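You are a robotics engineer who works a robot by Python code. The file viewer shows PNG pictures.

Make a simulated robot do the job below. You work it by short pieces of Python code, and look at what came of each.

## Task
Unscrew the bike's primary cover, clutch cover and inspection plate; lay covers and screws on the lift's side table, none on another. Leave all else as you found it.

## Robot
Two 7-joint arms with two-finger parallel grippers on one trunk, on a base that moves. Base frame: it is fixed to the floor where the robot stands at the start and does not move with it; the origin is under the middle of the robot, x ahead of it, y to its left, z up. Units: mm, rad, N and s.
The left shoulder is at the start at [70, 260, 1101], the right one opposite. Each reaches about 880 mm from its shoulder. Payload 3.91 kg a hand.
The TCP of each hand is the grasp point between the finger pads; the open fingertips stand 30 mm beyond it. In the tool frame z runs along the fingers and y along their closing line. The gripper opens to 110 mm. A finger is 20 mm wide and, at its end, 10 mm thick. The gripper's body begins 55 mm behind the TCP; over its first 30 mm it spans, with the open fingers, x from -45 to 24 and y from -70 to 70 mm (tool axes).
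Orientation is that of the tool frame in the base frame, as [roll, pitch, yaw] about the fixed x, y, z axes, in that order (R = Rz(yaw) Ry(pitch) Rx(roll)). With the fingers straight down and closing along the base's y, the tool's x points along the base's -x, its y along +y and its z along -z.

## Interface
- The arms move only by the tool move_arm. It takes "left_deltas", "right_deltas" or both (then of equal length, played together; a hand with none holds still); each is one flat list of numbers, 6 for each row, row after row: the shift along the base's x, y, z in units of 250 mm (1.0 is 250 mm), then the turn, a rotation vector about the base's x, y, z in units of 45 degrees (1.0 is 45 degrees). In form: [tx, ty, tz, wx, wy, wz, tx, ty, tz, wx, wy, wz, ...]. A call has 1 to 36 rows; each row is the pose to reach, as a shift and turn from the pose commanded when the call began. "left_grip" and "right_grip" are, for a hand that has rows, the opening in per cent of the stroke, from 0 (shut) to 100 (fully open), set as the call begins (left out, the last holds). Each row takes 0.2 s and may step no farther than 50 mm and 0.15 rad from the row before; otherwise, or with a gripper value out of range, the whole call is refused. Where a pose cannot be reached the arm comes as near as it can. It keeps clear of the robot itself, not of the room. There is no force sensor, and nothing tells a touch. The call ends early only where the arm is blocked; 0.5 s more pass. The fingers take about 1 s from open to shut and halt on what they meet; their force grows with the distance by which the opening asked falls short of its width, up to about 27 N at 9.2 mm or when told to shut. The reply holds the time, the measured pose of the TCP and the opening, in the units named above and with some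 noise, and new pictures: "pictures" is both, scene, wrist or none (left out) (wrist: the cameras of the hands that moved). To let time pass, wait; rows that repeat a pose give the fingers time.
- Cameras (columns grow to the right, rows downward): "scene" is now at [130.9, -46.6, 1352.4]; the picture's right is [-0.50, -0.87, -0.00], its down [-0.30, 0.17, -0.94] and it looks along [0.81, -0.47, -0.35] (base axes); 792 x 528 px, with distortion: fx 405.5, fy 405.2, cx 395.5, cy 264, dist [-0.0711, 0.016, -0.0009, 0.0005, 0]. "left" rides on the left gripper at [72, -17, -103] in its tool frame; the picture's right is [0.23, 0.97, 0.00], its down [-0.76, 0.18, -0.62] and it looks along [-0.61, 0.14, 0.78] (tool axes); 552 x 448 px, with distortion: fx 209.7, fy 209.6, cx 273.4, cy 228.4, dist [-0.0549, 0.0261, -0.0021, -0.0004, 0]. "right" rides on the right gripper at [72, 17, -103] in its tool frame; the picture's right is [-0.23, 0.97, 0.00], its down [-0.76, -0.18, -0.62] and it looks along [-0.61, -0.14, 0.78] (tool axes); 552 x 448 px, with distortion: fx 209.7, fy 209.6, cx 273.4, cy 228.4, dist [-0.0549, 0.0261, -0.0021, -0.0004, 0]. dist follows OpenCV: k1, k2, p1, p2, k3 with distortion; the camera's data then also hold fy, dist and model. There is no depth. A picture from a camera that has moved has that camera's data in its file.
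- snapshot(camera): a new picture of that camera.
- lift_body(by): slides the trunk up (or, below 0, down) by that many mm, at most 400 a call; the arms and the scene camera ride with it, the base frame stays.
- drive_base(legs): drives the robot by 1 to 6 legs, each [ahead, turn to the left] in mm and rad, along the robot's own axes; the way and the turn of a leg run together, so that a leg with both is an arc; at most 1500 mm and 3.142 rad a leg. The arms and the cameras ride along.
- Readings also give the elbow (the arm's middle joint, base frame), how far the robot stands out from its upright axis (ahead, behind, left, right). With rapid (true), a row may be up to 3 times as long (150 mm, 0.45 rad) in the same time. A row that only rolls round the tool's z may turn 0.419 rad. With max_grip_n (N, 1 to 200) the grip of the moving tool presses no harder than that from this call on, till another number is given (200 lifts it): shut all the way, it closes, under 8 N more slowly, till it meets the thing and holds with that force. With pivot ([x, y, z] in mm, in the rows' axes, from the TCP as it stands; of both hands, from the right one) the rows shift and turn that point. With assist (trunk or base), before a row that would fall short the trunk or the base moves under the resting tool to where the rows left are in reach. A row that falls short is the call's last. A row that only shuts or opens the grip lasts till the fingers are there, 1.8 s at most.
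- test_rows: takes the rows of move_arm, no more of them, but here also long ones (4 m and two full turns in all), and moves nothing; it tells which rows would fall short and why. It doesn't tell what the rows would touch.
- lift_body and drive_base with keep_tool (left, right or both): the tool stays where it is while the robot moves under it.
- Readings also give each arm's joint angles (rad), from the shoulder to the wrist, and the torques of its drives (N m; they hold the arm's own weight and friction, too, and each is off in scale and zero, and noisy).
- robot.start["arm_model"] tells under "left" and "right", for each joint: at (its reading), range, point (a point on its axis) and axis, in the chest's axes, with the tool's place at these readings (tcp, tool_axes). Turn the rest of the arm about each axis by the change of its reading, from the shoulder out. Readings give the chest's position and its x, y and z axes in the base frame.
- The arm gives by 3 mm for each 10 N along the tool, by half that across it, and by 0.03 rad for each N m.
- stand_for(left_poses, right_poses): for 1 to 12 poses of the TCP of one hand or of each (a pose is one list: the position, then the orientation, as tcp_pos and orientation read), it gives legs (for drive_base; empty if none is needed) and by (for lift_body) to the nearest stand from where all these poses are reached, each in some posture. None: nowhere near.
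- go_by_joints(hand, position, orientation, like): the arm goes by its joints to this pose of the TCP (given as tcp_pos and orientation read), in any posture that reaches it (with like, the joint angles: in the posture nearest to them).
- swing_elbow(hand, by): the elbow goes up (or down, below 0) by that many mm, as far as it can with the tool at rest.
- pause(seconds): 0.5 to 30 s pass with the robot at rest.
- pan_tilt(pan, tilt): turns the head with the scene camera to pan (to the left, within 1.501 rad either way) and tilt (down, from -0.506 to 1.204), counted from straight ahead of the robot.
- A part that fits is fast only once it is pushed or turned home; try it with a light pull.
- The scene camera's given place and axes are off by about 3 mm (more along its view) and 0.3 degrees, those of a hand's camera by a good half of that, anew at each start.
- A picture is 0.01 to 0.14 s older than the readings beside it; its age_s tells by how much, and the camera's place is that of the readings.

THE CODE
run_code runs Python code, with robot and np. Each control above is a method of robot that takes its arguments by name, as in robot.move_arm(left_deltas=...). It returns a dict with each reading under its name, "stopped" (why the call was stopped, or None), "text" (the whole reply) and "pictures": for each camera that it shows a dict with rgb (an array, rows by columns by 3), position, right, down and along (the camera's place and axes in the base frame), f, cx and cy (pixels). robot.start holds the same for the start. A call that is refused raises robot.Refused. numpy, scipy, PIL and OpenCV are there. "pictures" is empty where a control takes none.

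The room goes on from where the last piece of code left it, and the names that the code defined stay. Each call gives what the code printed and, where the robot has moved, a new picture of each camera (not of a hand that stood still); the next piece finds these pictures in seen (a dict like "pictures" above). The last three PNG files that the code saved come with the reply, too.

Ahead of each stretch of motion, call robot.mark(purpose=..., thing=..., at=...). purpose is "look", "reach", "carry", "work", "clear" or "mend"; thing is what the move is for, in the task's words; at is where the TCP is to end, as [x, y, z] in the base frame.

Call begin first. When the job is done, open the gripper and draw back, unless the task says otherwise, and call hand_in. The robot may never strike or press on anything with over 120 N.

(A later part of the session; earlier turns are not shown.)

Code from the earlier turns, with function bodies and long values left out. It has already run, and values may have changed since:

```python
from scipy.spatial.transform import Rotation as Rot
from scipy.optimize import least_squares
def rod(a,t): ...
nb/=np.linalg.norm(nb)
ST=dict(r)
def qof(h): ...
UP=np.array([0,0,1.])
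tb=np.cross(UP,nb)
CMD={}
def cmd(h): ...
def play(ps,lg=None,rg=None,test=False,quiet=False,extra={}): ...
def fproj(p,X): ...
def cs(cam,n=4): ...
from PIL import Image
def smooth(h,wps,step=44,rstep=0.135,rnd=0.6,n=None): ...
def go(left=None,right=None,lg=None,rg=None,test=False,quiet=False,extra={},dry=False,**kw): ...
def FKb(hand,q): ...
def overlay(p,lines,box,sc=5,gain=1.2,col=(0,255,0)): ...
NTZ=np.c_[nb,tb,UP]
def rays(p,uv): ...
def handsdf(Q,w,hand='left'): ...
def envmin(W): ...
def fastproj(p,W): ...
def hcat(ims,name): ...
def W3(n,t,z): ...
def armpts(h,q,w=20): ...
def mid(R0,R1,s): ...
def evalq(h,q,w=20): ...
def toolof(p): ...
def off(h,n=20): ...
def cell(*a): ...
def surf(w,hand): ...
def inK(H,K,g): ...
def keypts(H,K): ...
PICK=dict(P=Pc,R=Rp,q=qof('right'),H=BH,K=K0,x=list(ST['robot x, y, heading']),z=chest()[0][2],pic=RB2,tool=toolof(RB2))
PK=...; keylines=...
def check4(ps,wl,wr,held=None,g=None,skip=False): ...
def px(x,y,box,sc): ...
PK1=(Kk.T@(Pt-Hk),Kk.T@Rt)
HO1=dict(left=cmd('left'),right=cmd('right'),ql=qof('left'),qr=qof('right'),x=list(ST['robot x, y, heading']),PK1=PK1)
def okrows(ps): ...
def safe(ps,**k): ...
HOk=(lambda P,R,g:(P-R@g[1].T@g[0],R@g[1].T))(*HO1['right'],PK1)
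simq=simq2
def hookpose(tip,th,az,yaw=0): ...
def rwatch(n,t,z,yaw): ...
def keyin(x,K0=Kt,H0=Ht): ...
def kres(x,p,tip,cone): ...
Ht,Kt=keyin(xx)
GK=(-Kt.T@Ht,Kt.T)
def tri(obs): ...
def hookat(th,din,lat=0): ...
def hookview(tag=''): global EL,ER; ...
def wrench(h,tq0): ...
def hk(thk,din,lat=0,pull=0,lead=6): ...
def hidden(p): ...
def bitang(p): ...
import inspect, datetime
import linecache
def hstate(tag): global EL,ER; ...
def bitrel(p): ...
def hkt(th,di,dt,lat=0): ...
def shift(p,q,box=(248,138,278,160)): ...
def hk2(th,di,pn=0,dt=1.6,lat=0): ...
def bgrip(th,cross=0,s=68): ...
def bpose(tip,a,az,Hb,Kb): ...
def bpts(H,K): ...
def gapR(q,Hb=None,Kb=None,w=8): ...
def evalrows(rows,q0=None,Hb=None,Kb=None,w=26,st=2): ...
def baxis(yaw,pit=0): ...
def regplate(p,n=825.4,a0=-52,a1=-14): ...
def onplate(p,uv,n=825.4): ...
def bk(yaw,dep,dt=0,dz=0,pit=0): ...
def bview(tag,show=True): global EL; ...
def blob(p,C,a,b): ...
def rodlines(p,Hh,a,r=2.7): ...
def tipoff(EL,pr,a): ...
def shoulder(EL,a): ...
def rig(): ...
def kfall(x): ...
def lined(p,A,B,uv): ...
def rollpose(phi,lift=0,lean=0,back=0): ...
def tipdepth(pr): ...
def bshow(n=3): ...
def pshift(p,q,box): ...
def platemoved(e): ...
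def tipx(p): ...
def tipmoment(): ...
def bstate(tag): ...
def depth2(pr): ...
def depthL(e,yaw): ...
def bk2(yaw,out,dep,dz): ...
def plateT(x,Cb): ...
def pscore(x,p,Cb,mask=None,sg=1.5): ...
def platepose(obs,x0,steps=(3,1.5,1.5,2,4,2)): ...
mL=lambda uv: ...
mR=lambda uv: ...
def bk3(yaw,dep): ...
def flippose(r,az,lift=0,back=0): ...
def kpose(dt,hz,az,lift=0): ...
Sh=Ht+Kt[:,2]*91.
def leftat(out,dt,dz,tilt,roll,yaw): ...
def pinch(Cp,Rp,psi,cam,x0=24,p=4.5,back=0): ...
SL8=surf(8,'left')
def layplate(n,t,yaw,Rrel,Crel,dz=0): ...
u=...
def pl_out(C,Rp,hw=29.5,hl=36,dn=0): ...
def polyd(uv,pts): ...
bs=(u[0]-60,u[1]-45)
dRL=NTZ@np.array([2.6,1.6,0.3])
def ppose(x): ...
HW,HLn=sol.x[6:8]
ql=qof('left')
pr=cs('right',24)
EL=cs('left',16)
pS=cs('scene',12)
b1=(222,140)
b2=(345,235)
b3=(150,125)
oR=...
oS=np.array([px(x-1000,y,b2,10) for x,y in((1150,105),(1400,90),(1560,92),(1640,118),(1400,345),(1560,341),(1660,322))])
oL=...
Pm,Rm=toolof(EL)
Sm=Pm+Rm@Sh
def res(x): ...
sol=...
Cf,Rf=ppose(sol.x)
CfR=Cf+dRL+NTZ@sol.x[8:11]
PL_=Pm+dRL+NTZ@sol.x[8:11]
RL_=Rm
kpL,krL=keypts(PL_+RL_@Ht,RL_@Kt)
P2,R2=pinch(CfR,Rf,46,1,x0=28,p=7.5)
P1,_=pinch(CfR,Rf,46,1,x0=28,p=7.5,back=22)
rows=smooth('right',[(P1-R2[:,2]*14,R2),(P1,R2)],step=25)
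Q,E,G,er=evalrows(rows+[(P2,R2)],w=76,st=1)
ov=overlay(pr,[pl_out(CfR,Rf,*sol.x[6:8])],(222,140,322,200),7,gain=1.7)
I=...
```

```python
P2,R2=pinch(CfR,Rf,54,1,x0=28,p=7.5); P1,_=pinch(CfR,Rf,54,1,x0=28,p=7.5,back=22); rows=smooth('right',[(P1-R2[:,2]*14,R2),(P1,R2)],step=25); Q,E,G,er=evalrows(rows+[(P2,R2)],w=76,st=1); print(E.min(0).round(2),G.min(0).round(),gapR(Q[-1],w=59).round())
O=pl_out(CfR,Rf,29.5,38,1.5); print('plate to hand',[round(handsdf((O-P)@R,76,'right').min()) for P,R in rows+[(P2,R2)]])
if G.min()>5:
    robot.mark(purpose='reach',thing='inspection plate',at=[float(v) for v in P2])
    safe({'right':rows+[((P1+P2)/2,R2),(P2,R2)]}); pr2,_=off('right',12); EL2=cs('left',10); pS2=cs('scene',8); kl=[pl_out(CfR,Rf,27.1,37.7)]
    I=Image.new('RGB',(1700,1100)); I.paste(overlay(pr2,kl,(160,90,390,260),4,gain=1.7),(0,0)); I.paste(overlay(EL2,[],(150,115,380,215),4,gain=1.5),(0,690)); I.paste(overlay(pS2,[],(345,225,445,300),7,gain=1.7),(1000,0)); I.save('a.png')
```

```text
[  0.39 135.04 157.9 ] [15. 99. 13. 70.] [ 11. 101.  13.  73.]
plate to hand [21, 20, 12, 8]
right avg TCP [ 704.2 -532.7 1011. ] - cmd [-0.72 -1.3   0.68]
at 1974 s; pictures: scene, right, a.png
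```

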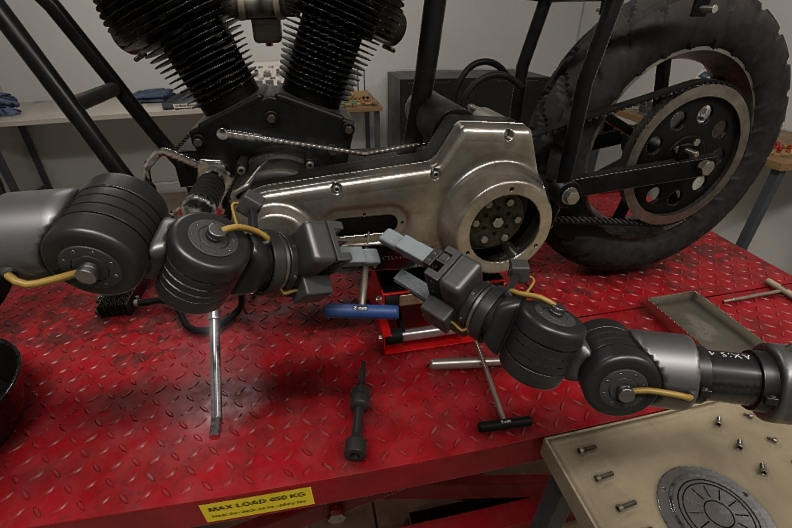

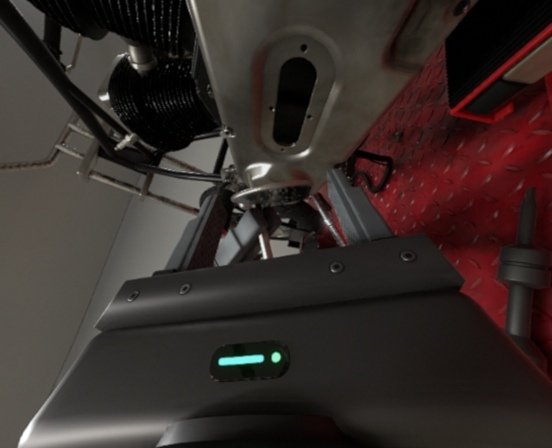

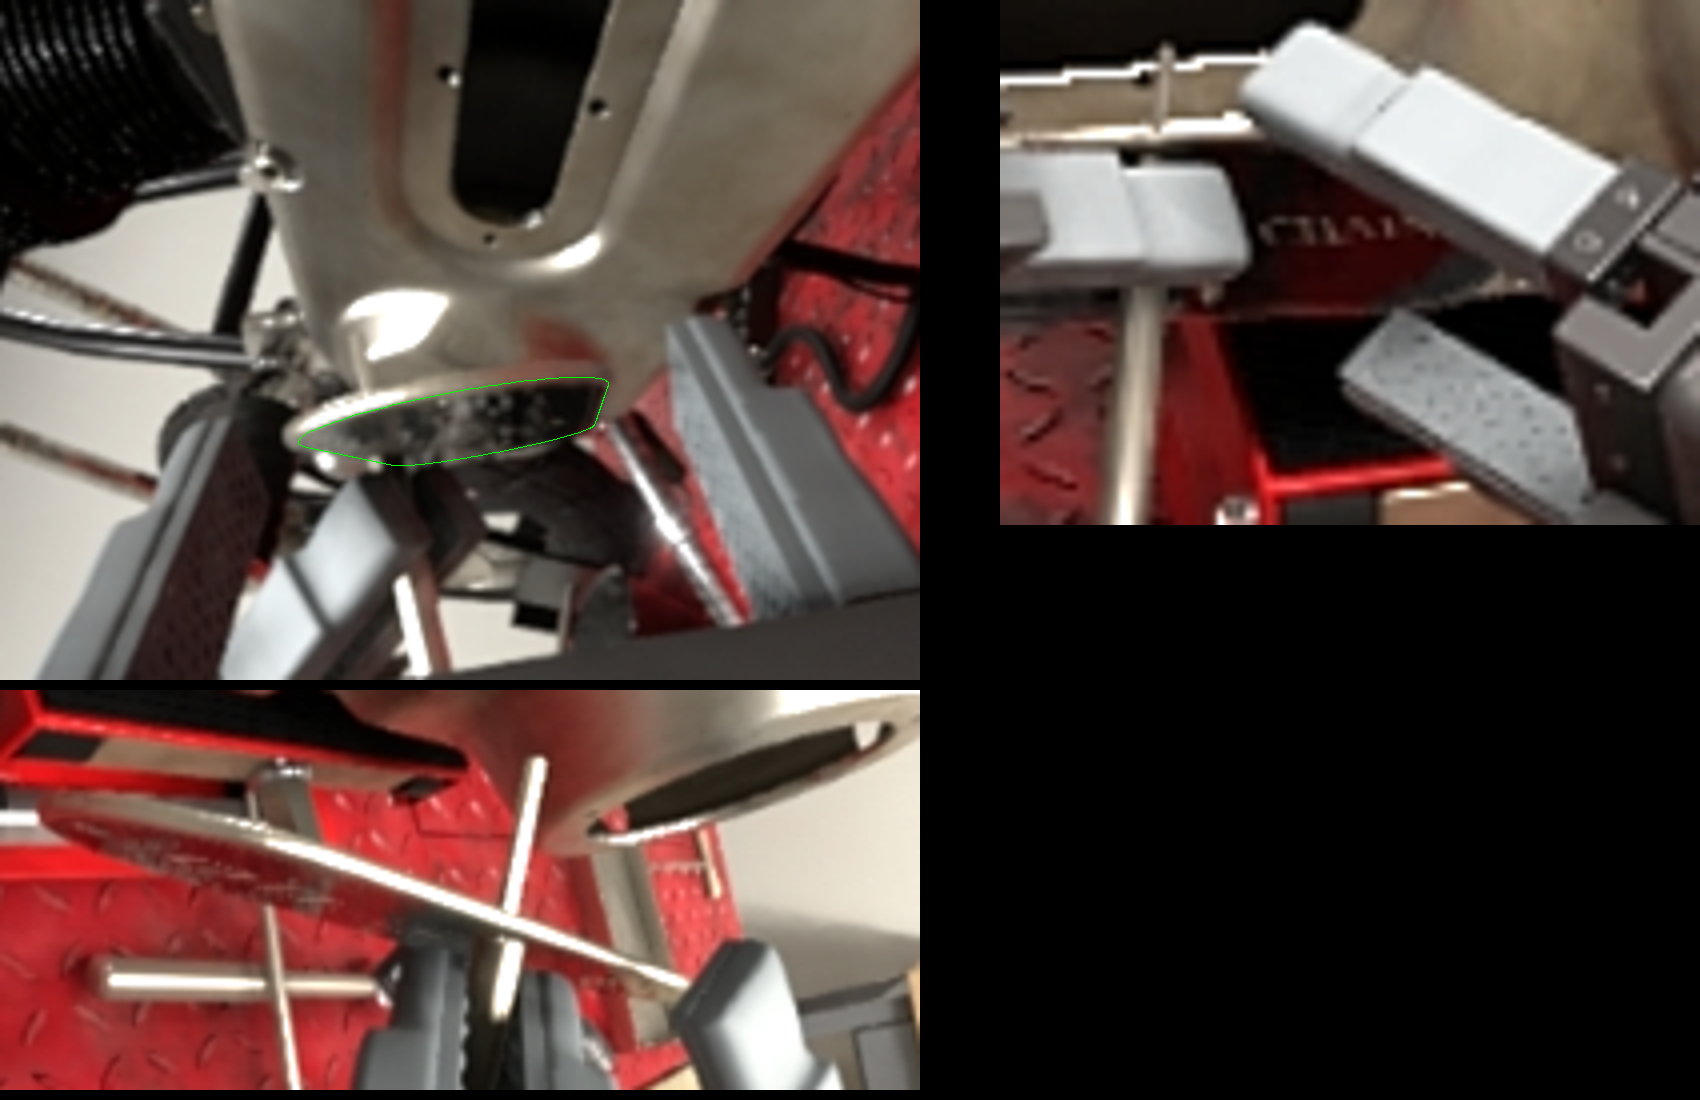

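```python
P2b=P2+Rf[:,0]*2+Rf[:,1]*1; safe({'right':[(P2b,R2)]}); play({'right':[cmd('right')]},rg=0,extra={'max_grip_n':200},quiet=True); print(ST['right_gripper_width'])
pr2,_=off('right',12); EL2=cs('left',10); pS2=cs('scene',8); kl=[pl_out(CfR,Rf,27.1,37.7)]
I=Image.new('RGB',(1700,1100)); I.paste(overlay(pr2,kl,(160,90,390,260),4,gain=1.7),(0,0)); I.paste(overlay(EL2,[],(150,115,380,215),4,gain=1.5),(0,690)); I.paste(overlay(pS2,[],(345,225,445,300),7,gain=1.7),(1000,0)); I.save('a.png')
```

```text
54.7
right avg TCP [ 707.7 -532.8 1011.4] - cmd [ 0.74 -1.73  0.49]
at 1976 s; pictures: scene, right, a.png
```

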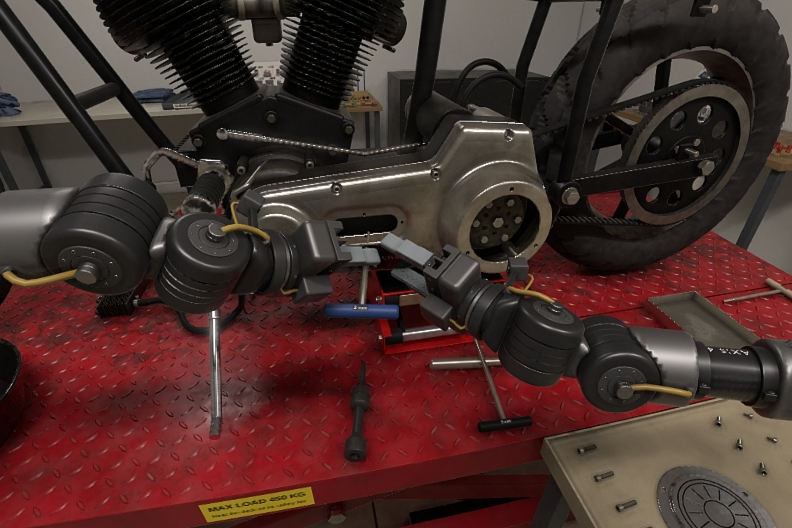

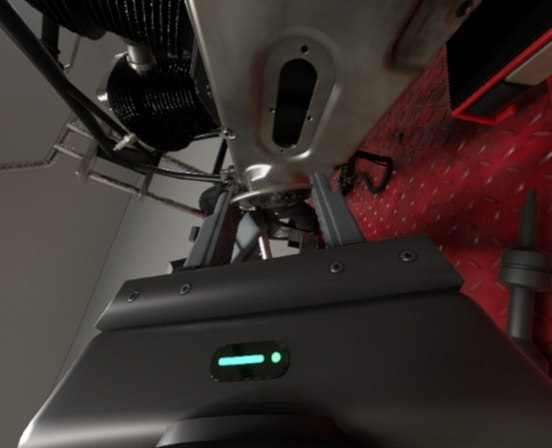

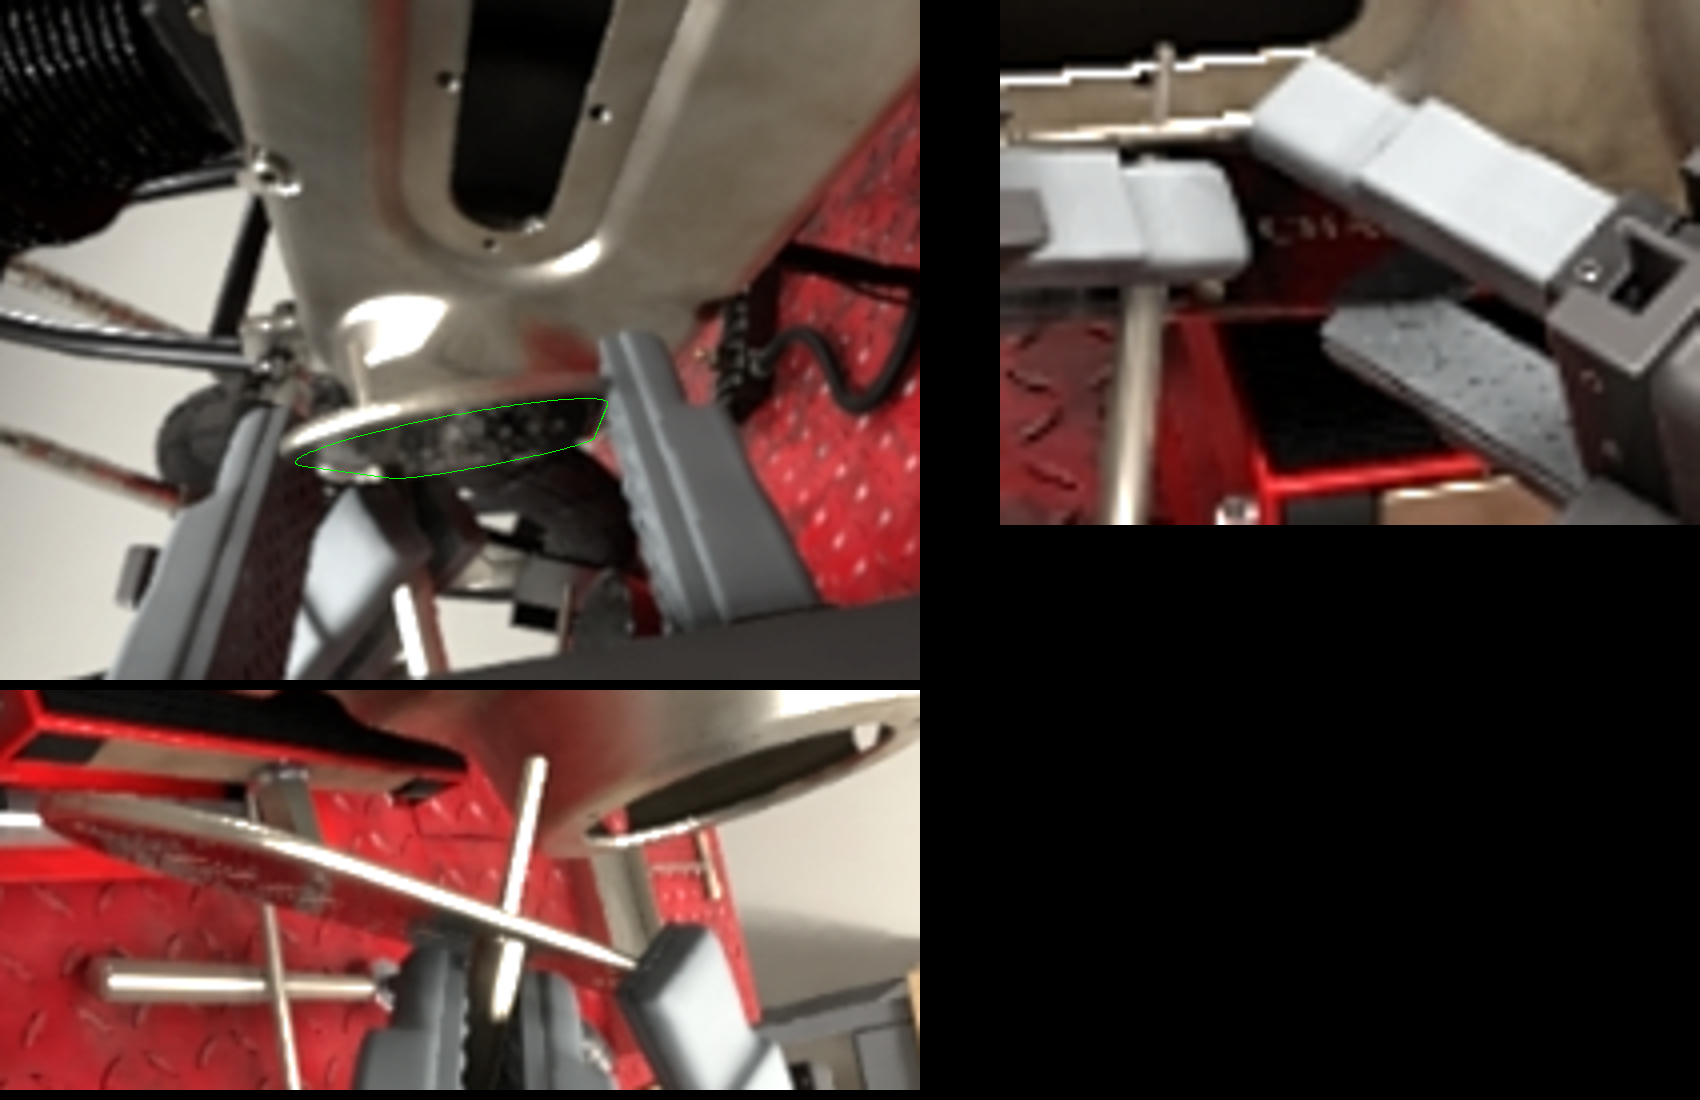

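```python
Pg,Rg=cmd('right'); Pt,Rt=toolof(pr2); Rrel=Rt.T@Rf; Crel=Rt.T@(CfR-Pt); aL=cmd('left')[1]@Kt[:,2]; print(Crel.round(1))
off_=[(Pg+aL*d,Rg) for d in(5,13,22,31,38)]; Q,E,G,er=evalrows(off_,w=55,st=1); print(E.min(0).round(2),G.round().T); O=(pl_out(CfR,Rf,29.5,38,3)-Pt)@Rt; print('plate-env',[round(envmin(O@R.T+P).min()) for P,R in off_])
def layplate(n,t,yaw,tilt=0,dz=0):
    """plate at (n,t) with its left end along yaw; tilt: the hand that much steeper, turned about the pinch"""
    f=rod(UP,yaw)@nb; Rp=np.c_[-UP,f,np.cross(-UP,f)]; R=Rp@Rrel.T; pin=Crel-Rrel[:,1]*31+Rrel[:,0]*3; Wp=W3(n,t,0)-f*31
    R=rod(np.cross(UP,f),np.radians(tilt))@R; P=Wp-R@pin; low=(np.array([[10,0,30.],[-10,0,30.]])@R.T)[:,2].min(); P[2]=721.5-low+dz; return P,R
q0=Q[-1]; old=CMD['right']; CMD['right']=off_[-1]; res_=[]; P2,R2=off_[-1]
for n_,t_,yaws in((547,-900,(np.pi/2,)),(500,-1205,(0,0.4,0.8,1.2)),(410,-1190,(-0.4,0,0.4,0.8))):
    for yaw in yaws:
      for tilt in(14,26):
        P3,R3=layplate(n_,t_,yaw,tilt); r2=smooth('right',[(P2-tb*90-nb*70,mid(R2,R3,0.1)),(P3+UP*150+tb*50,mid(R2,R3,0.85)),(P3+UP*50,R3),(P3,R3)]); Q2=simq('right',r2,q0); E2_=np.array([evalq('right',q) for q in Q2])
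        W_=surf(60,'right'); W_=W_[W_[:,2]<-50]@R3.T+P3; print(n_,t_,round(yaw,2),tilt,len(r2),E2_.min(0).round(2),E2_[-1].round(2),Q2[-1].round(2),round(np.linalg.norm(FKb('right',Q2[-1])[0]-P3),1),'body low',W_[:,2].min().round())
CMD['right']=old
```

```text
[-19.9  -0.3  50.6]
[  0.51 101.72 175.93] [[ 8. 12. 19. 25. 30.]
 [99. 97. 93. 89. 86.]
 [13. 16. 21. 21. 21.]
 [67. 60. 52. 44. 38.]]
plate-env [37, 31, 24, 20, 17]
547 -900 1.57 14 19 [  0.29 105.83  89.78] [  0.37 105.83  89.78] [ 1.64  0.83 -2.17  1.04 -1.1   1.02  0.03] 0.0 body low 758.0
547 -900 1.57 26 19 [  0.26 119.03 112.77] [  0.35 130.   112.77] [ 1.69  0.89 -2.08  1.25 -1.12  0.69  0.16] 0.0 body low 786.0
500 -1205 0 14 22 [  0.16 105.79  99.79] [  0.88 105.79  99.79] [ 1.31  1.45 -1.68  1.21 -0.55  0.38  1.27] 0.0 body low 758.0
500 -1205 0 26 23 [  0.15 122.73 123.98] [  0.58 129.98 123.98] [ 1.46  1.34 -1.72  1.09 -0.88  0.31  1.18] 0.0 body low 786.0
500 -1205 0.4 14 22 [  0.22 105.81  99.81] [  0.39 105.81  99.81] [ 1.38  1.11 -1.86  0.43 -0.91  1.02  0.57] 0.0 body low 758.0
500 -1205 0.4 26 22 [  0.2  122.28 123.99] [  0.34 129.99 123.99] [ 1.49  1.02 -2.01  0.38 -1.06  0.91  0.52] 0.0 body low 786.0
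500 -1205 0.8 14 22 [-0.86 88.96 82.96] [-0.86 88.96 82.96] [-2.01  2.19  0.99 -0.05 -0.52  1.65  0.59] 67.5 body low 758.0
500 -1205 0.8 26 22 [ -0.22 121.59 136.24] [ -0.05 142.24 136.24] [ 1.49  0.9  -2.62  0.27 -0.73  1.44  0.49] 38.2 body low 786.0
500 -1205 1.2 14 22 [ -1.46 120.05 144.22] [ -1.46 323.31 479.87] [ 2.67 -0.88 -2.72  3.98  0.94  1.36  1.48] 1140.3 body low 758.0
500 -1205 1.2 26 22 [ -2.32 -80.74  18.63] [ -2.32 -80.74  18.63] [-0.44  0.24  0.56 -2.29 -1.7   2.55 -1.73] 920.1 body low 786.0
410 -1190 -0.4 14 23 [ -0.01 105.78  99.78] [  0.8  105.78  99.78] [ 0.98  1.73 -1.52  1.71 -0.33 -0.08  1.69] 0.0 body low 758.0
410 -1190 -0.4 26 24 [ -0.02 124.08 123.97] [  0.67 129.97 123.97] [ 1.39  1.64 -1.67  1.6  -0.8  -0.05  1.68] 0.0 body low 786.0
410 -1190 0 14 22 [  0.07 105.79  99.79] [  0.85 105.79  99.79] [ 1.25  1.68 -1.71  1.43 -0.45  0.38  1.26] 0.0 body low 758.0
410 -1190 0 26 23 [  0.05 122.73 123.98] [  0.62 129.98 123.98] [ 1.42  1.59 -1.7   1.36 -0.85  0.27  1.18] 0.0 body low 786.0
410 -1190 0.4 14 23 [  0.14 105.81  99.81] [  0.57 105.81  99.81] [ 1.19  1.46 -1.54  0.92 -0.89  0.8   0.6 ] 0.0 body low 758.0
410 -1190 0.4 26 23 [  0.12 121.93 123.99] [  0.34 129.99 123.99] [ 1.39  1.41 -1.63  0.92 -1.12  0.56  0.53] 0.0 body low 786.0
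410 -1190 0.8 14 23 [ -0.02 105.81  99.99] [  0.16 105.81  99.99] [ 1.28  1.07 -2.32  0.19 -0.46  1.63  0.57] 0.0 body low 758.0
410 -1190 0.8 26 23 [  0.03 121.19 124.01] [  0.1  130.01 124.01] [ 1.51  1.05 -2.46  0.36 -0.95  1.34  0.2 ] 0.0 body low 786.0
at 1976 s; pictures: none, as the robot has not moved
```

```python
P3,R3=layplate(546,-915,np.pi/2,15); robot.mark(purpose='carry',thing='inspection plate',at=[float(v) for v in P3])
if safe({'right':off_}):
    pa=cs('right',6); print(ST['right_gripper_width']); P2,R2=cmd('right')
    r2=smooth('right',[(P2-tb*45-nb*12,R2),(P2-tb*120-nb*75,mid(R2,R3,0.15)),(P3+UP*160+tb*50,mid(R2,R3,0.85)),(P3+UP*48,R3)],step=40); Q,E,G,er=evalrows(r2,w=55,st=1)
    Os=O[::6]; pe=[round(envmin(Os@R.T+P).min()) for P,R in r2]; pk=min(min(np.linalg.norm((Os@R.T+P)[:,None]-kpL[None],axis=2).min(),handsdf((Os@R.T+P-PL_)@RL_,8,'left').min()) for P,R in r2); print(E.min(0).round(2),G.min(0).round(),pe,round(pk))
    if ST['right_gripper_width']>53 and min(pe[:-3])>10 and pk>8 and G.min()>10:
        safe({'right':r2}); pb,_=off('right',8); pS=cs('scene',4); print(ST['right_gripper_width'])
        Pt,Rt=toolof(pb); tgt=pl_out(W3(546,-915,721),np.c_[-UP,tb,np.cross(-UP,tb)],29.5,38)
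        hcat([overlay(pa,[],(190,130,370,250),3,gain=1.6),overlay(pb,[O@Rt.T+Pt,tgt],(100,0,450,290),3,gain=1.3)],'a.png')
    else: overlay(pa,[],(160,90,390,260),4,gain=1.7).save('a.png')
```

```text
54.7
[  0.23 105.57 138.23] [ 50. 118.  53.  28.] [28, 35, 47, 62, 72, 73, 78, 87, 98, 112, 131, 152, 142, 133, 113, 83, 54, 24] 14
right avg TCP [ 546.8 -964.   799.3] - cmd [ 1.07 -1.32  0.21]
54.7
at 1982 s; pictures: scene, right, a.png
```

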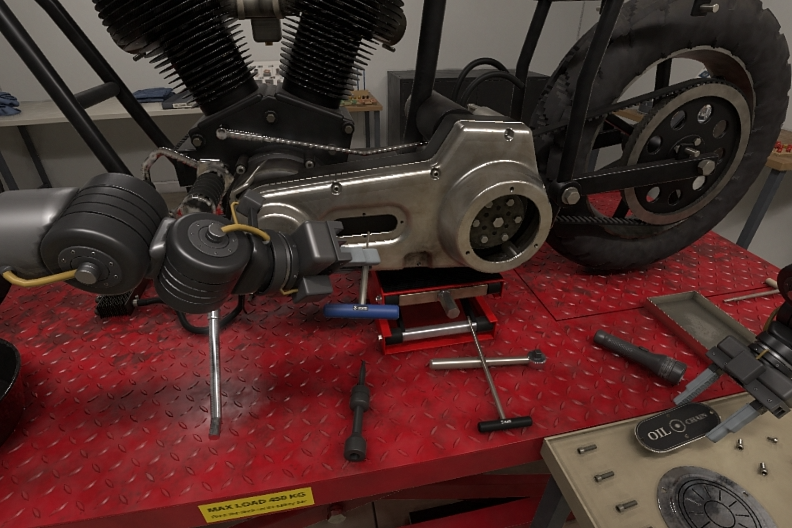

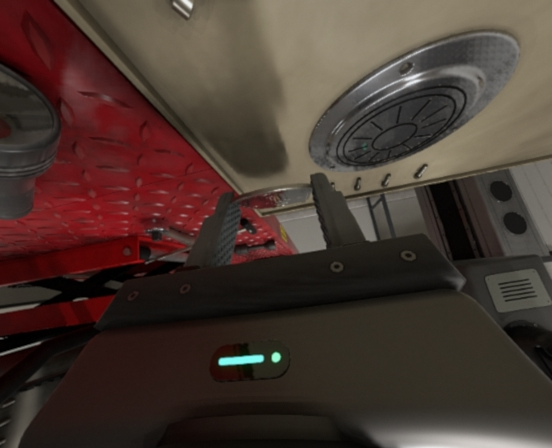

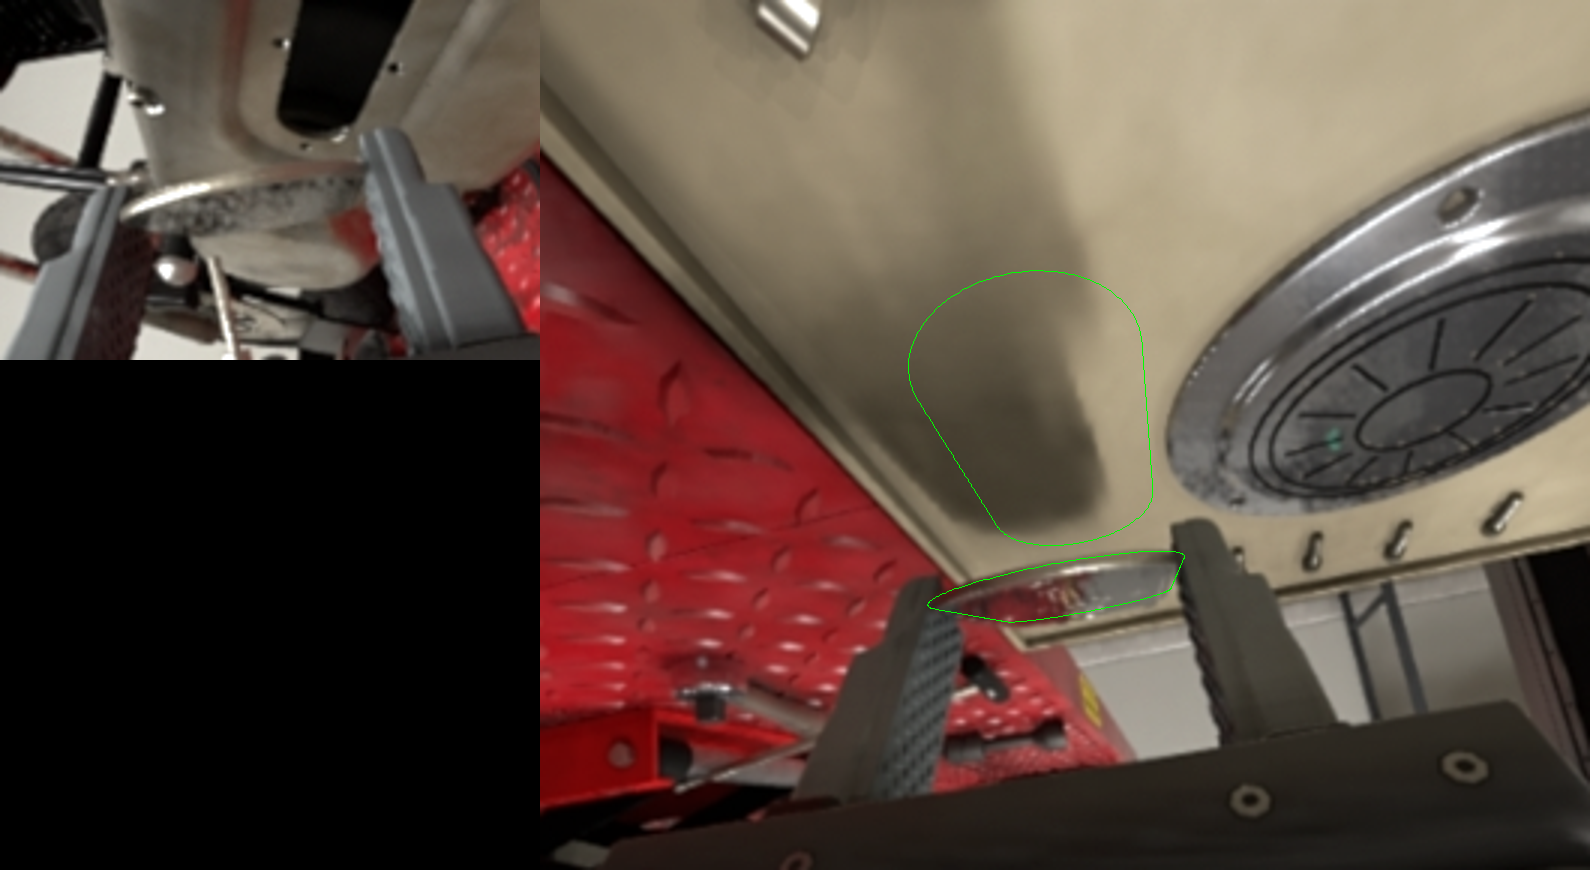

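```python
def onz(p,uv,z):
    r_=rays(p,np.array([uv],float))[0]; o=np.array(p['position']); return (o+r_*(z-o[2])/r_[2])@NTZ
rim=[onz(pb,px(x-540,y,(100,0),3),721) for x,y in((700,275),(850,435),(950,545))]; cl=onz(pb,px(1168-540,440,(100,0),3),723); print(np.round(rim),cl.round())
nr=np.mean([r[0] for r in rim[:2]]); nP=float(np.clip(nr-28.5-11-5,546,556)); print(nP)
P3,R3=layplate(nP,-915,np.pi/2,15); T0=np.array(ST['right_joint torques'])
safe({'right':[(P3+UP*d,R3) for d in(34,24,17,11,6,3)]}); _,d=off('right',8); print(wrench('right',T0)[0],ST['right_gripper_width'])
safe({'right':[(P3+UP*0.3,R3)]}); _,d=off('right',8); pa=cs('right',4)
robot.mark(purpose='clear',thing='inspection plate',at=[float(v) for v in P3+UP*60])
play({'right':[cmd('right')]*2},rg=0,extra={'max_grip_n':3},quiet=True); play({'right':[cmd('right')]},rg=62,extra={'max_grip_n':200},quiet=True); pb2=cs('right',4)
safe({'right':[(P3+UP*8,R3),(P3+UP*25,R3),(P3+UP*55,R3)]}); pc=cs('right',6); pS=cs('scene',4)
hcat([overlay(pa,[],(150,100,400,270),2,gain=1.3),overlay(pb2,[],(150,100,400,270),2,gain=1.3),overlay(pc,[],(130,20,430,270),2,gain=1.3)],'a.png')
```

```text
[[  600. -1001.   721.]
 [  598.  -946.   721.]
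 [  596.  -871.   721.]] [ 511. -911.  723.]
554.717636756
right avg TCP [ 554.1 -963.2  754.6] - cmd [-0.38 -0.54  0.56]
[-1.2 -1.6 -2.2] 54.6
right avg TCP [ 554.7 -964.   751. ] - cmd [ 0.23 -1.3  -0.32]
at 1986 s; pictures: scene, right, a.png
```

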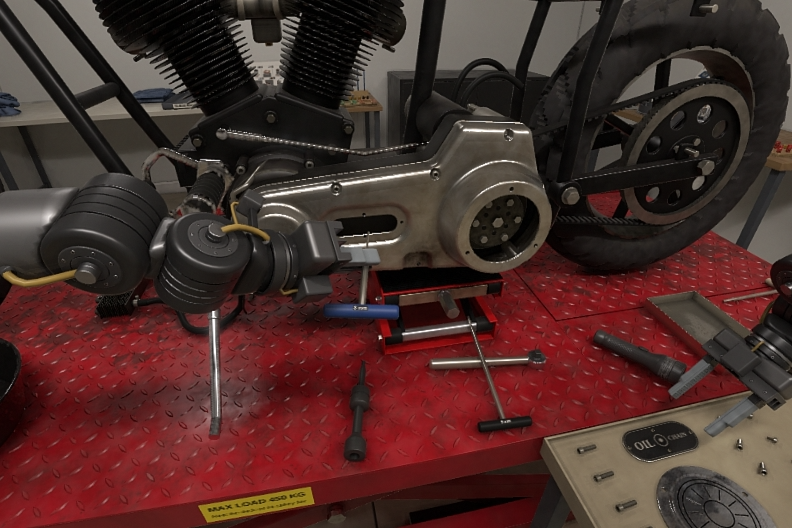

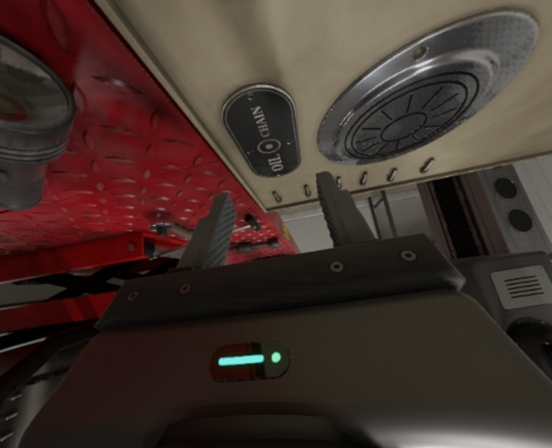

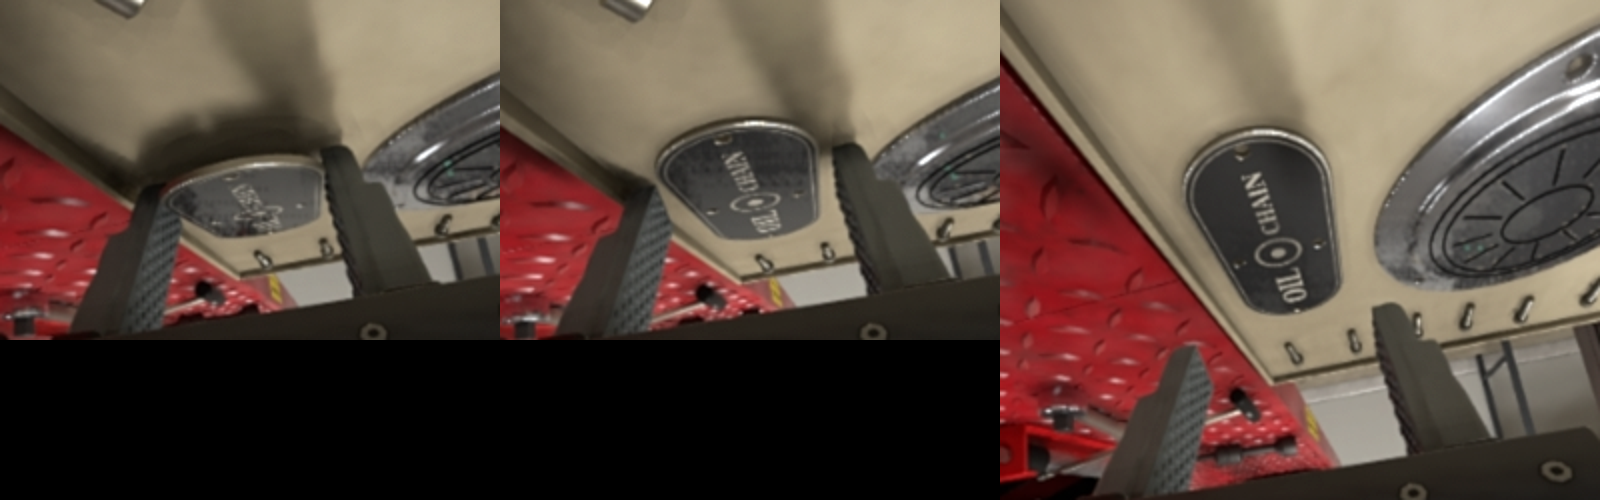

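```python
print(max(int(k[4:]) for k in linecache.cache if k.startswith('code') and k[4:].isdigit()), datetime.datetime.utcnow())
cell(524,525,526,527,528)
print({k:(np.round(v,2) if isinstance(v,np.ndarray) else type(v)) for k,v in PICK.items()})
print(ST['robot x, y, heading'],[np.round(x,2) for x in HO1['right']],HO1.keys(),[np.round(x,2) for x in HOk],[np.round(x,2) for x in PK1])
```

```text
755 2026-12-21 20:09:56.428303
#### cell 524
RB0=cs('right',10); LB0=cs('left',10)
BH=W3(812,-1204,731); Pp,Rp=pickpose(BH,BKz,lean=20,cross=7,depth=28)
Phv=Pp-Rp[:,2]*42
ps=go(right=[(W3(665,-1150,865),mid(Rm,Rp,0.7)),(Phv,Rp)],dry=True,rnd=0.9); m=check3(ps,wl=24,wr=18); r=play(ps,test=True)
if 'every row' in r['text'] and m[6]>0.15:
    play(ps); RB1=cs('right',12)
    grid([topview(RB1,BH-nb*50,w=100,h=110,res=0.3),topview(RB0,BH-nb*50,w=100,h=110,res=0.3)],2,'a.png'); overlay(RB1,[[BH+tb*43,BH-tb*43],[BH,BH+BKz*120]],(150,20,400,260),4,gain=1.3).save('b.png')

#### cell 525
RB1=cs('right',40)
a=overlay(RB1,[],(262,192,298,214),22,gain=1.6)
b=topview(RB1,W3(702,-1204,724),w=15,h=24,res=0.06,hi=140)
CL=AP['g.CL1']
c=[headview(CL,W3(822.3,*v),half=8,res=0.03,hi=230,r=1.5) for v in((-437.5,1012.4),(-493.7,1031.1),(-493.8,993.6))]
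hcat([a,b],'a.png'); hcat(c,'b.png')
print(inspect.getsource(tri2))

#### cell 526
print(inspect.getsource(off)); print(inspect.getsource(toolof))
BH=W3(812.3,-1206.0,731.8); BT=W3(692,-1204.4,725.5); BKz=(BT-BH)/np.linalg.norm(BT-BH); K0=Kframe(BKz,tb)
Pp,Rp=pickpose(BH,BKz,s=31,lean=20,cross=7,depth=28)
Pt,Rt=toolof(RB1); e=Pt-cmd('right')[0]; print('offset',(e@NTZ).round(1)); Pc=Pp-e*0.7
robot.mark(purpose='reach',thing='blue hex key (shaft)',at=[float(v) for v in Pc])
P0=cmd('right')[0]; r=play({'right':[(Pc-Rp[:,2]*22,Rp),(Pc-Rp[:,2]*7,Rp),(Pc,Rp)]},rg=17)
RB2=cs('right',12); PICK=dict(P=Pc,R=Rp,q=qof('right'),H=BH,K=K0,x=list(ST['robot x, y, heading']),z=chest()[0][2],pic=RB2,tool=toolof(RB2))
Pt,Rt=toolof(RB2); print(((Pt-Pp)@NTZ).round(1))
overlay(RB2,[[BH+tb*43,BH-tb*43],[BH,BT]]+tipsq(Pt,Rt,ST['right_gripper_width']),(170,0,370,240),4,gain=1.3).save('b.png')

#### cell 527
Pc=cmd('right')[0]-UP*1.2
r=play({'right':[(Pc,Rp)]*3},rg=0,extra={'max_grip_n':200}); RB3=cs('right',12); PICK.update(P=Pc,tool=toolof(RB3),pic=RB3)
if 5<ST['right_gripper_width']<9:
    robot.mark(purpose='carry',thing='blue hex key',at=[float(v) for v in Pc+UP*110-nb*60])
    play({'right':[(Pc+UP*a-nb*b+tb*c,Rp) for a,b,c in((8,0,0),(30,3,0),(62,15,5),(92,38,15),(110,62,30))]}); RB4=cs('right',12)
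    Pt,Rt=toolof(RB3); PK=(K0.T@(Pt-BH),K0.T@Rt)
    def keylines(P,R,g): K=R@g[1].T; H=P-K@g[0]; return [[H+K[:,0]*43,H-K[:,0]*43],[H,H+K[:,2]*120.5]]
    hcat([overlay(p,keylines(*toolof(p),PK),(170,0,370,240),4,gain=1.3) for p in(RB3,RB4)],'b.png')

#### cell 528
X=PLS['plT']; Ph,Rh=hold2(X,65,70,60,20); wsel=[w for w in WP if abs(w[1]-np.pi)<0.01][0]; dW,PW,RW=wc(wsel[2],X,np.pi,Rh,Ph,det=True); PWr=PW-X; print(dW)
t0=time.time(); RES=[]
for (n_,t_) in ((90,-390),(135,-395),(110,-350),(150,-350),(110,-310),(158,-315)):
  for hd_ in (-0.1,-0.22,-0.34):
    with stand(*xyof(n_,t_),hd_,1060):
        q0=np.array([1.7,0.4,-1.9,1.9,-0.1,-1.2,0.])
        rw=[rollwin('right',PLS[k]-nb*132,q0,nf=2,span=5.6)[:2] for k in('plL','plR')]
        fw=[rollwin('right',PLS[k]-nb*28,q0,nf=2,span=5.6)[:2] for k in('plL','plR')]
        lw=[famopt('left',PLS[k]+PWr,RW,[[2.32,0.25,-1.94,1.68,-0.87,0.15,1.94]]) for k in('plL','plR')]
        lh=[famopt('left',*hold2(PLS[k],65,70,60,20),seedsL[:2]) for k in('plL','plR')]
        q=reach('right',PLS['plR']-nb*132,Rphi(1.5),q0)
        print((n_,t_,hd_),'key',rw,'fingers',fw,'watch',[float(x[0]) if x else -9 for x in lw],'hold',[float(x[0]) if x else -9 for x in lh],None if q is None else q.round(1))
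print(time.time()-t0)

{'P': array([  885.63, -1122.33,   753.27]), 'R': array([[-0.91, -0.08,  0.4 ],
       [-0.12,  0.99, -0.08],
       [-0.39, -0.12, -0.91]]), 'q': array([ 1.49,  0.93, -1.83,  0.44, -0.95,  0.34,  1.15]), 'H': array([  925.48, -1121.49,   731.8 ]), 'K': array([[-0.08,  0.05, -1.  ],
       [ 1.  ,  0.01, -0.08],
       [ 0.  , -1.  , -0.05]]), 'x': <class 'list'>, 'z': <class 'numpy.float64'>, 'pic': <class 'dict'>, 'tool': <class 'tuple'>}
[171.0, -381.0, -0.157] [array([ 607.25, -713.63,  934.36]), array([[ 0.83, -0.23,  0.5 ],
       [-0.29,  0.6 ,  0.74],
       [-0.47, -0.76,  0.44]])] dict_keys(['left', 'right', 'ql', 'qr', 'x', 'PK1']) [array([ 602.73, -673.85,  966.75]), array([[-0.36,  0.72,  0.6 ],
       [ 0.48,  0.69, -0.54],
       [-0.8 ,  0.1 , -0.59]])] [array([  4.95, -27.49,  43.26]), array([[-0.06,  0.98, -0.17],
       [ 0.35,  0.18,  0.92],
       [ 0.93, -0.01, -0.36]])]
at 1986 s; pictures: none, as the robot has not moved
```

```python
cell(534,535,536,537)
print(HO1['x'],HO1['ql'].round(2),HO1['qr'].round(2))
EL=cs('left',12); pS=cs('scene',8); Pm,Rm=toolof(EL); kl=keylines(Pm,Rm,GK); u=fproj(pS,np.array(kl).reshape(-1,3)).mean(0).astype(int)
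hcat([overlay(EL,kl,(230,110,330,270),5,gain=1.4),overlay(pS,kl,(u[0]-55,u[1]-60,u[0]+55,u[1]+45),8,gain=1.5)],'a.png'); print(u)
```

```text
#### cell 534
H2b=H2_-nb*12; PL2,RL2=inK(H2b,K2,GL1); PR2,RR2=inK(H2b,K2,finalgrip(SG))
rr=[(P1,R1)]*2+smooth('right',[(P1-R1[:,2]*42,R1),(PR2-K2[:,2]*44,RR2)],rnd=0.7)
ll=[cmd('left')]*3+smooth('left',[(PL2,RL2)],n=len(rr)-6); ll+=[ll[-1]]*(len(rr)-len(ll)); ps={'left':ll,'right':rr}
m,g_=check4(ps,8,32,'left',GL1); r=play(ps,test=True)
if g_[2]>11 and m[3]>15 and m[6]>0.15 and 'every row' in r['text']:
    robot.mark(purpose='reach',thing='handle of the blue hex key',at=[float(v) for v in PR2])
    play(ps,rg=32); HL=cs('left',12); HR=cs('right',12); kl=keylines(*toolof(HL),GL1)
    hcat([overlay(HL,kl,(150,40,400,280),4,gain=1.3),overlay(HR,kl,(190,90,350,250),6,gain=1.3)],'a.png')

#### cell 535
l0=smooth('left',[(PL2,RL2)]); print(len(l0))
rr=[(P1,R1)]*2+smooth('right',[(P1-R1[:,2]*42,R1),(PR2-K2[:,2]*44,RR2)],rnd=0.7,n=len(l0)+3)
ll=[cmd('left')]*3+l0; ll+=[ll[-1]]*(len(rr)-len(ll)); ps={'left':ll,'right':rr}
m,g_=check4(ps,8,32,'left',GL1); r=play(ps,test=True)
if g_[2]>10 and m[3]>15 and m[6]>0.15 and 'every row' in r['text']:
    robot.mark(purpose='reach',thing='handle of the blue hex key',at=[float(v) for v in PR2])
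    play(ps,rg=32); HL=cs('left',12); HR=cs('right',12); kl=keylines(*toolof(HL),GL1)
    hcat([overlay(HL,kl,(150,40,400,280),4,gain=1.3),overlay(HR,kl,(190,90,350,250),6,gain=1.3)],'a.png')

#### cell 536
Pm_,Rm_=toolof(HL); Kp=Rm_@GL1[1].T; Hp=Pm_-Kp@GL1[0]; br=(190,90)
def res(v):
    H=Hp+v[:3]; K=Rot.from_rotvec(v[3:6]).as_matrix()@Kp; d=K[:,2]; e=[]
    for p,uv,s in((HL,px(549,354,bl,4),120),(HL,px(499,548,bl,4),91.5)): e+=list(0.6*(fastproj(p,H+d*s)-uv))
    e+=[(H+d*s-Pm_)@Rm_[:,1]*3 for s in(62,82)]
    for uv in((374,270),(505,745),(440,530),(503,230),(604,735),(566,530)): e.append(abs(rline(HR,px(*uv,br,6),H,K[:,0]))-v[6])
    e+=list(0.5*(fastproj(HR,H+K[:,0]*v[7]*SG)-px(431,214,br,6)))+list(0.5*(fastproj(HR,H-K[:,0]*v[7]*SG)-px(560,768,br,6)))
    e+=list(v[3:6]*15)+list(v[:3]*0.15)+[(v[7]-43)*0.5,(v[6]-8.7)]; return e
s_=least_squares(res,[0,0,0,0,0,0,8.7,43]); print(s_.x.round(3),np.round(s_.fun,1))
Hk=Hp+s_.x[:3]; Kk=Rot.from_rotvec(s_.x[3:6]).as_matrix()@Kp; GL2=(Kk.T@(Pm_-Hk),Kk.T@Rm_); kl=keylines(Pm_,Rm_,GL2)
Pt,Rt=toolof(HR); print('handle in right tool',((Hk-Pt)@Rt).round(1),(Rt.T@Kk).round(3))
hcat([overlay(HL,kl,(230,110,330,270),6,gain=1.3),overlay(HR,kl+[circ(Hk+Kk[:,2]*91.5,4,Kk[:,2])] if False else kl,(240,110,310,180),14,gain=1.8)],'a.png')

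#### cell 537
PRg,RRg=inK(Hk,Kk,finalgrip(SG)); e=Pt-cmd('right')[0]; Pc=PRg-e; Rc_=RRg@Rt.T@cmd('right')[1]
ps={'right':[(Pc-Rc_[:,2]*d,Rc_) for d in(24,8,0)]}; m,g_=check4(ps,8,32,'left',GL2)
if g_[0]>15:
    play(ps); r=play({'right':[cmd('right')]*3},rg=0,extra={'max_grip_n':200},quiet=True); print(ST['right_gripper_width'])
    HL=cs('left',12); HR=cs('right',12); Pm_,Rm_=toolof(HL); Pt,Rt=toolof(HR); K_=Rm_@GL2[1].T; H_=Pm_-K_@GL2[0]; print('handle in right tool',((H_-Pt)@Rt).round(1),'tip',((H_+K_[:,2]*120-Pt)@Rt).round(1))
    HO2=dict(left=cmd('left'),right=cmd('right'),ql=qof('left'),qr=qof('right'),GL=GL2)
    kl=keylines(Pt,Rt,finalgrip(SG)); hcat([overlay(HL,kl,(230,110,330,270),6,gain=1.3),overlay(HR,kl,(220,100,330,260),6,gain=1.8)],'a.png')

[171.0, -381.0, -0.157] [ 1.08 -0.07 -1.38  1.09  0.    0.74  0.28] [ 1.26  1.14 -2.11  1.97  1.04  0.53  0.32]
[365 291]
at 1986 s; pictures: a.png
```

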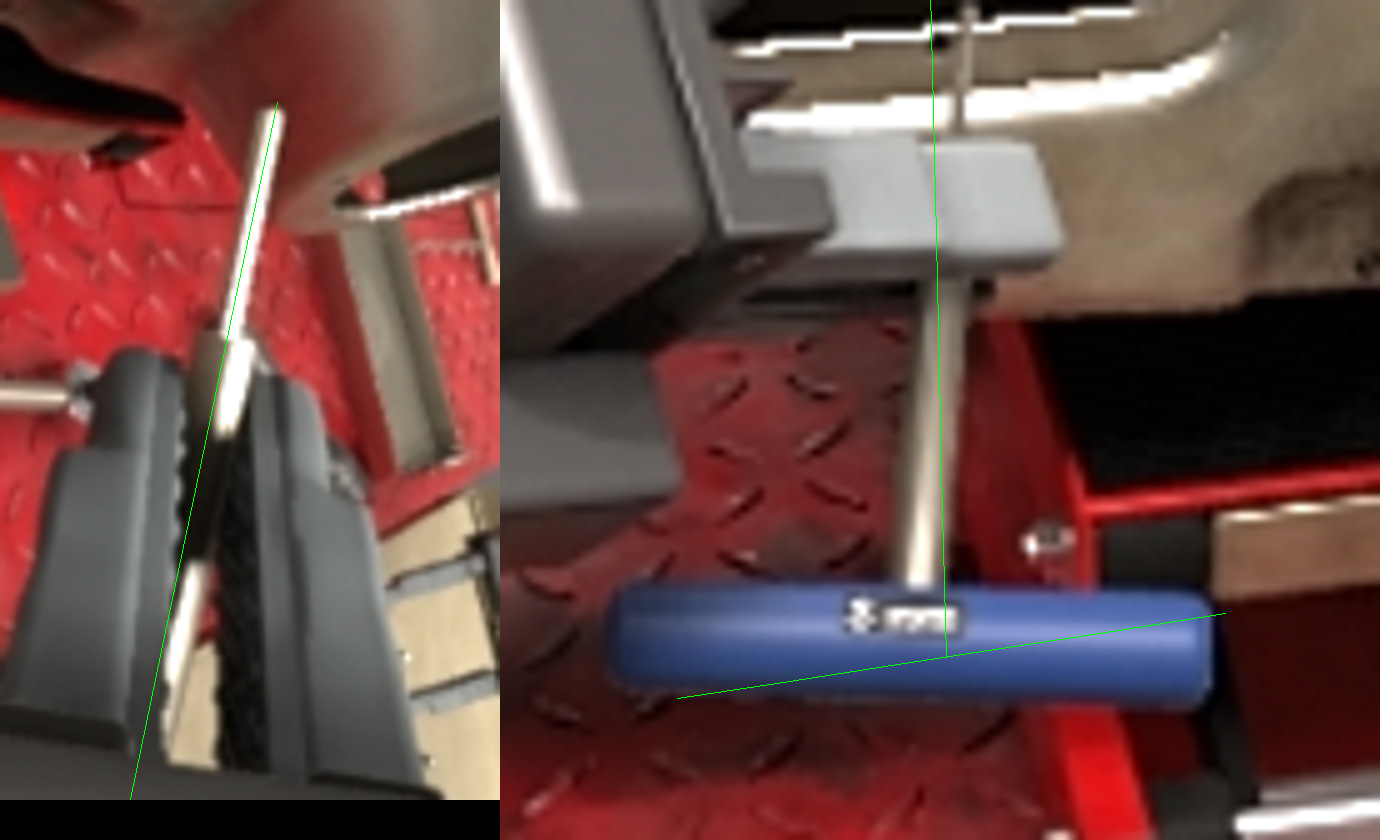

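```python
bs=(u[0]-55,u[1]-60); bl_=(230,110); g0=np.array([0,0,19.])
def kin(x):
    Rd=Rot.from_rotvec([0,x[0],x[5]]).as_matrix(); K=Rd@Kt@Rot.from_rotvec([0,0,x[1]]).as_matrix(); return g0+Rd@(Ht-g0)+K[:,2]*x[2]+np.array([0,0,x[3]]),K
sg=np.sign((Rm@Kt[:,0])@tb)
def res(x):
    H,K=kin(x); Hw=Pm+Rm@H; Kw_=Rm@K; d=tb*x[4]+UP*x[6]
    r=list((fastproj(pS,np.array([Hw+Kw_[:,0]*43*sg,Hw-Kw_[:,0]*43*sg])+d)-[px(112,640,bs,8),px(712,650,bs,8)]).ravel())
    r+=[lined(pS,Hw+d,Hw+d+Kw_[:,2]*120,px(a-500,b,bs,8)) for a,b in((918,585),(945,290),(970,5))]
    r+=list((fastproj(EL,np.array([Hw+Kw_[:,2]*119,Hw+Kw_[:,2]*91]))-[px(273,112,bl_,5),px(226,340,bl_,5)]).ravel()*0.7); return np.r_[r,x[4]*0.4,x[6]*0.4,x[5]*30,x[3]*0.3]
sol=least_squares(res,np.zeros(7)); print(sol.x.round(3),sol.fun.round(1)); Ht2,Kt2=kin(sol.x); GK2=(-Kt2.T@Ht2,Kt2.T); print('label side now',(-(Rm@Kt2[:,1])@NTZ).round(2))
PLo,RLo=inK(*HOk,GK2); PRo,RRo=inK(*HOk,PK1); print('right as before?',(PRo-HO1['right'][0]).round(1),round(Rot.from_matrix(RRo@HO1['right'][1].T).magnitude(),3),'PK',PK[0].round(1),'PK1',PK1[0].round(1))
rng=np.random.default_rng(0); P0,R0=cmd('left'); Pr0,Rr0=cmd('right'); best=None; PRh=PRo-RRo[:,2]*45
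for it in range(10):
    f=rng.uniform(0.3,0.7); wl=[(P0+(PLo-P0)*0.5-nb*rng.uniform(0,50)+UP*rng.uniform(0,40),mid(R0,RLo,f)),(PLo,RLo)]; wr=[(Pr0+UP*rng.uniform(60,110)+tb*rng.uniform(20,60)-nb*rng.uniform(0,30),mid(Rr0,RRo,rng.uniform(0.3,0.7))),(PRh-RRo[:,2]*30,RRo),(PRh,RRo)]
    ps=go(left=wl,right=wr,dry=True); Ql=simq('left',ps['left']); Qr=simq('right',ps['right']+[(PRo,RRo)]); El=np.array([evalq('left',q) for q in Ql]).min(0); Er=np.array([evalq('right',q) for q in Qr]).min(0)
    sc=min(El[0],El[1]/120,El[2]/120,Er[0],Er[1]/120,Er[2]/120)
    if best is None or sc>best[0]: best=(sc,El,Er,ps)
print(round(best[0],2),best[1].round(2),best[2].round(2)); ps=best[3]; m,g_=check4({'left':ps['left']+[(PLo,RLo)],'right':ps['right']+[(PRo,RRo)]},8,20,'left',GK2); print(okrows(ps))
```

```text
[-0.113  0.247  0.574  0.709 -1.314  0.005 -1.21 ] [ 1.6 -0.5 -1.2  0.1 -0.1 -0.3 -0.4 -0.2  0.5 -0.  -0.2 -0.5 -0.5  0.2  0.2]
label side now [ 0.41 -0.09 -0.91]
right as before? [0. 0. 0.] 0.0 PK [  2.4 -28.3  42.1] PK1 [  4.9 -27.5  43.3]
0.13 [ 0.36 19.74 49.  ] [ 0.27 35.09 15.93]
rows 16 {'arms': 7.0, 'envL': 41.0, 'envR': 39.0, 'forearms': 28.0, 'furn': 16.0, 'mgL': 0.36, 'mgR': 0.27} qL [ 1.07  0.04 -1.5   1.52  0.23  0.    0.39] qR [ 0.78  1.19 -1.42  1.99  0.7   0.59  0.25]
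   hand-hand, arm-arm, key-hand, key-env [ 8. 68.  7. 76.] at [15 15 15  0]
True
at 1986 s; pictures: scene
```

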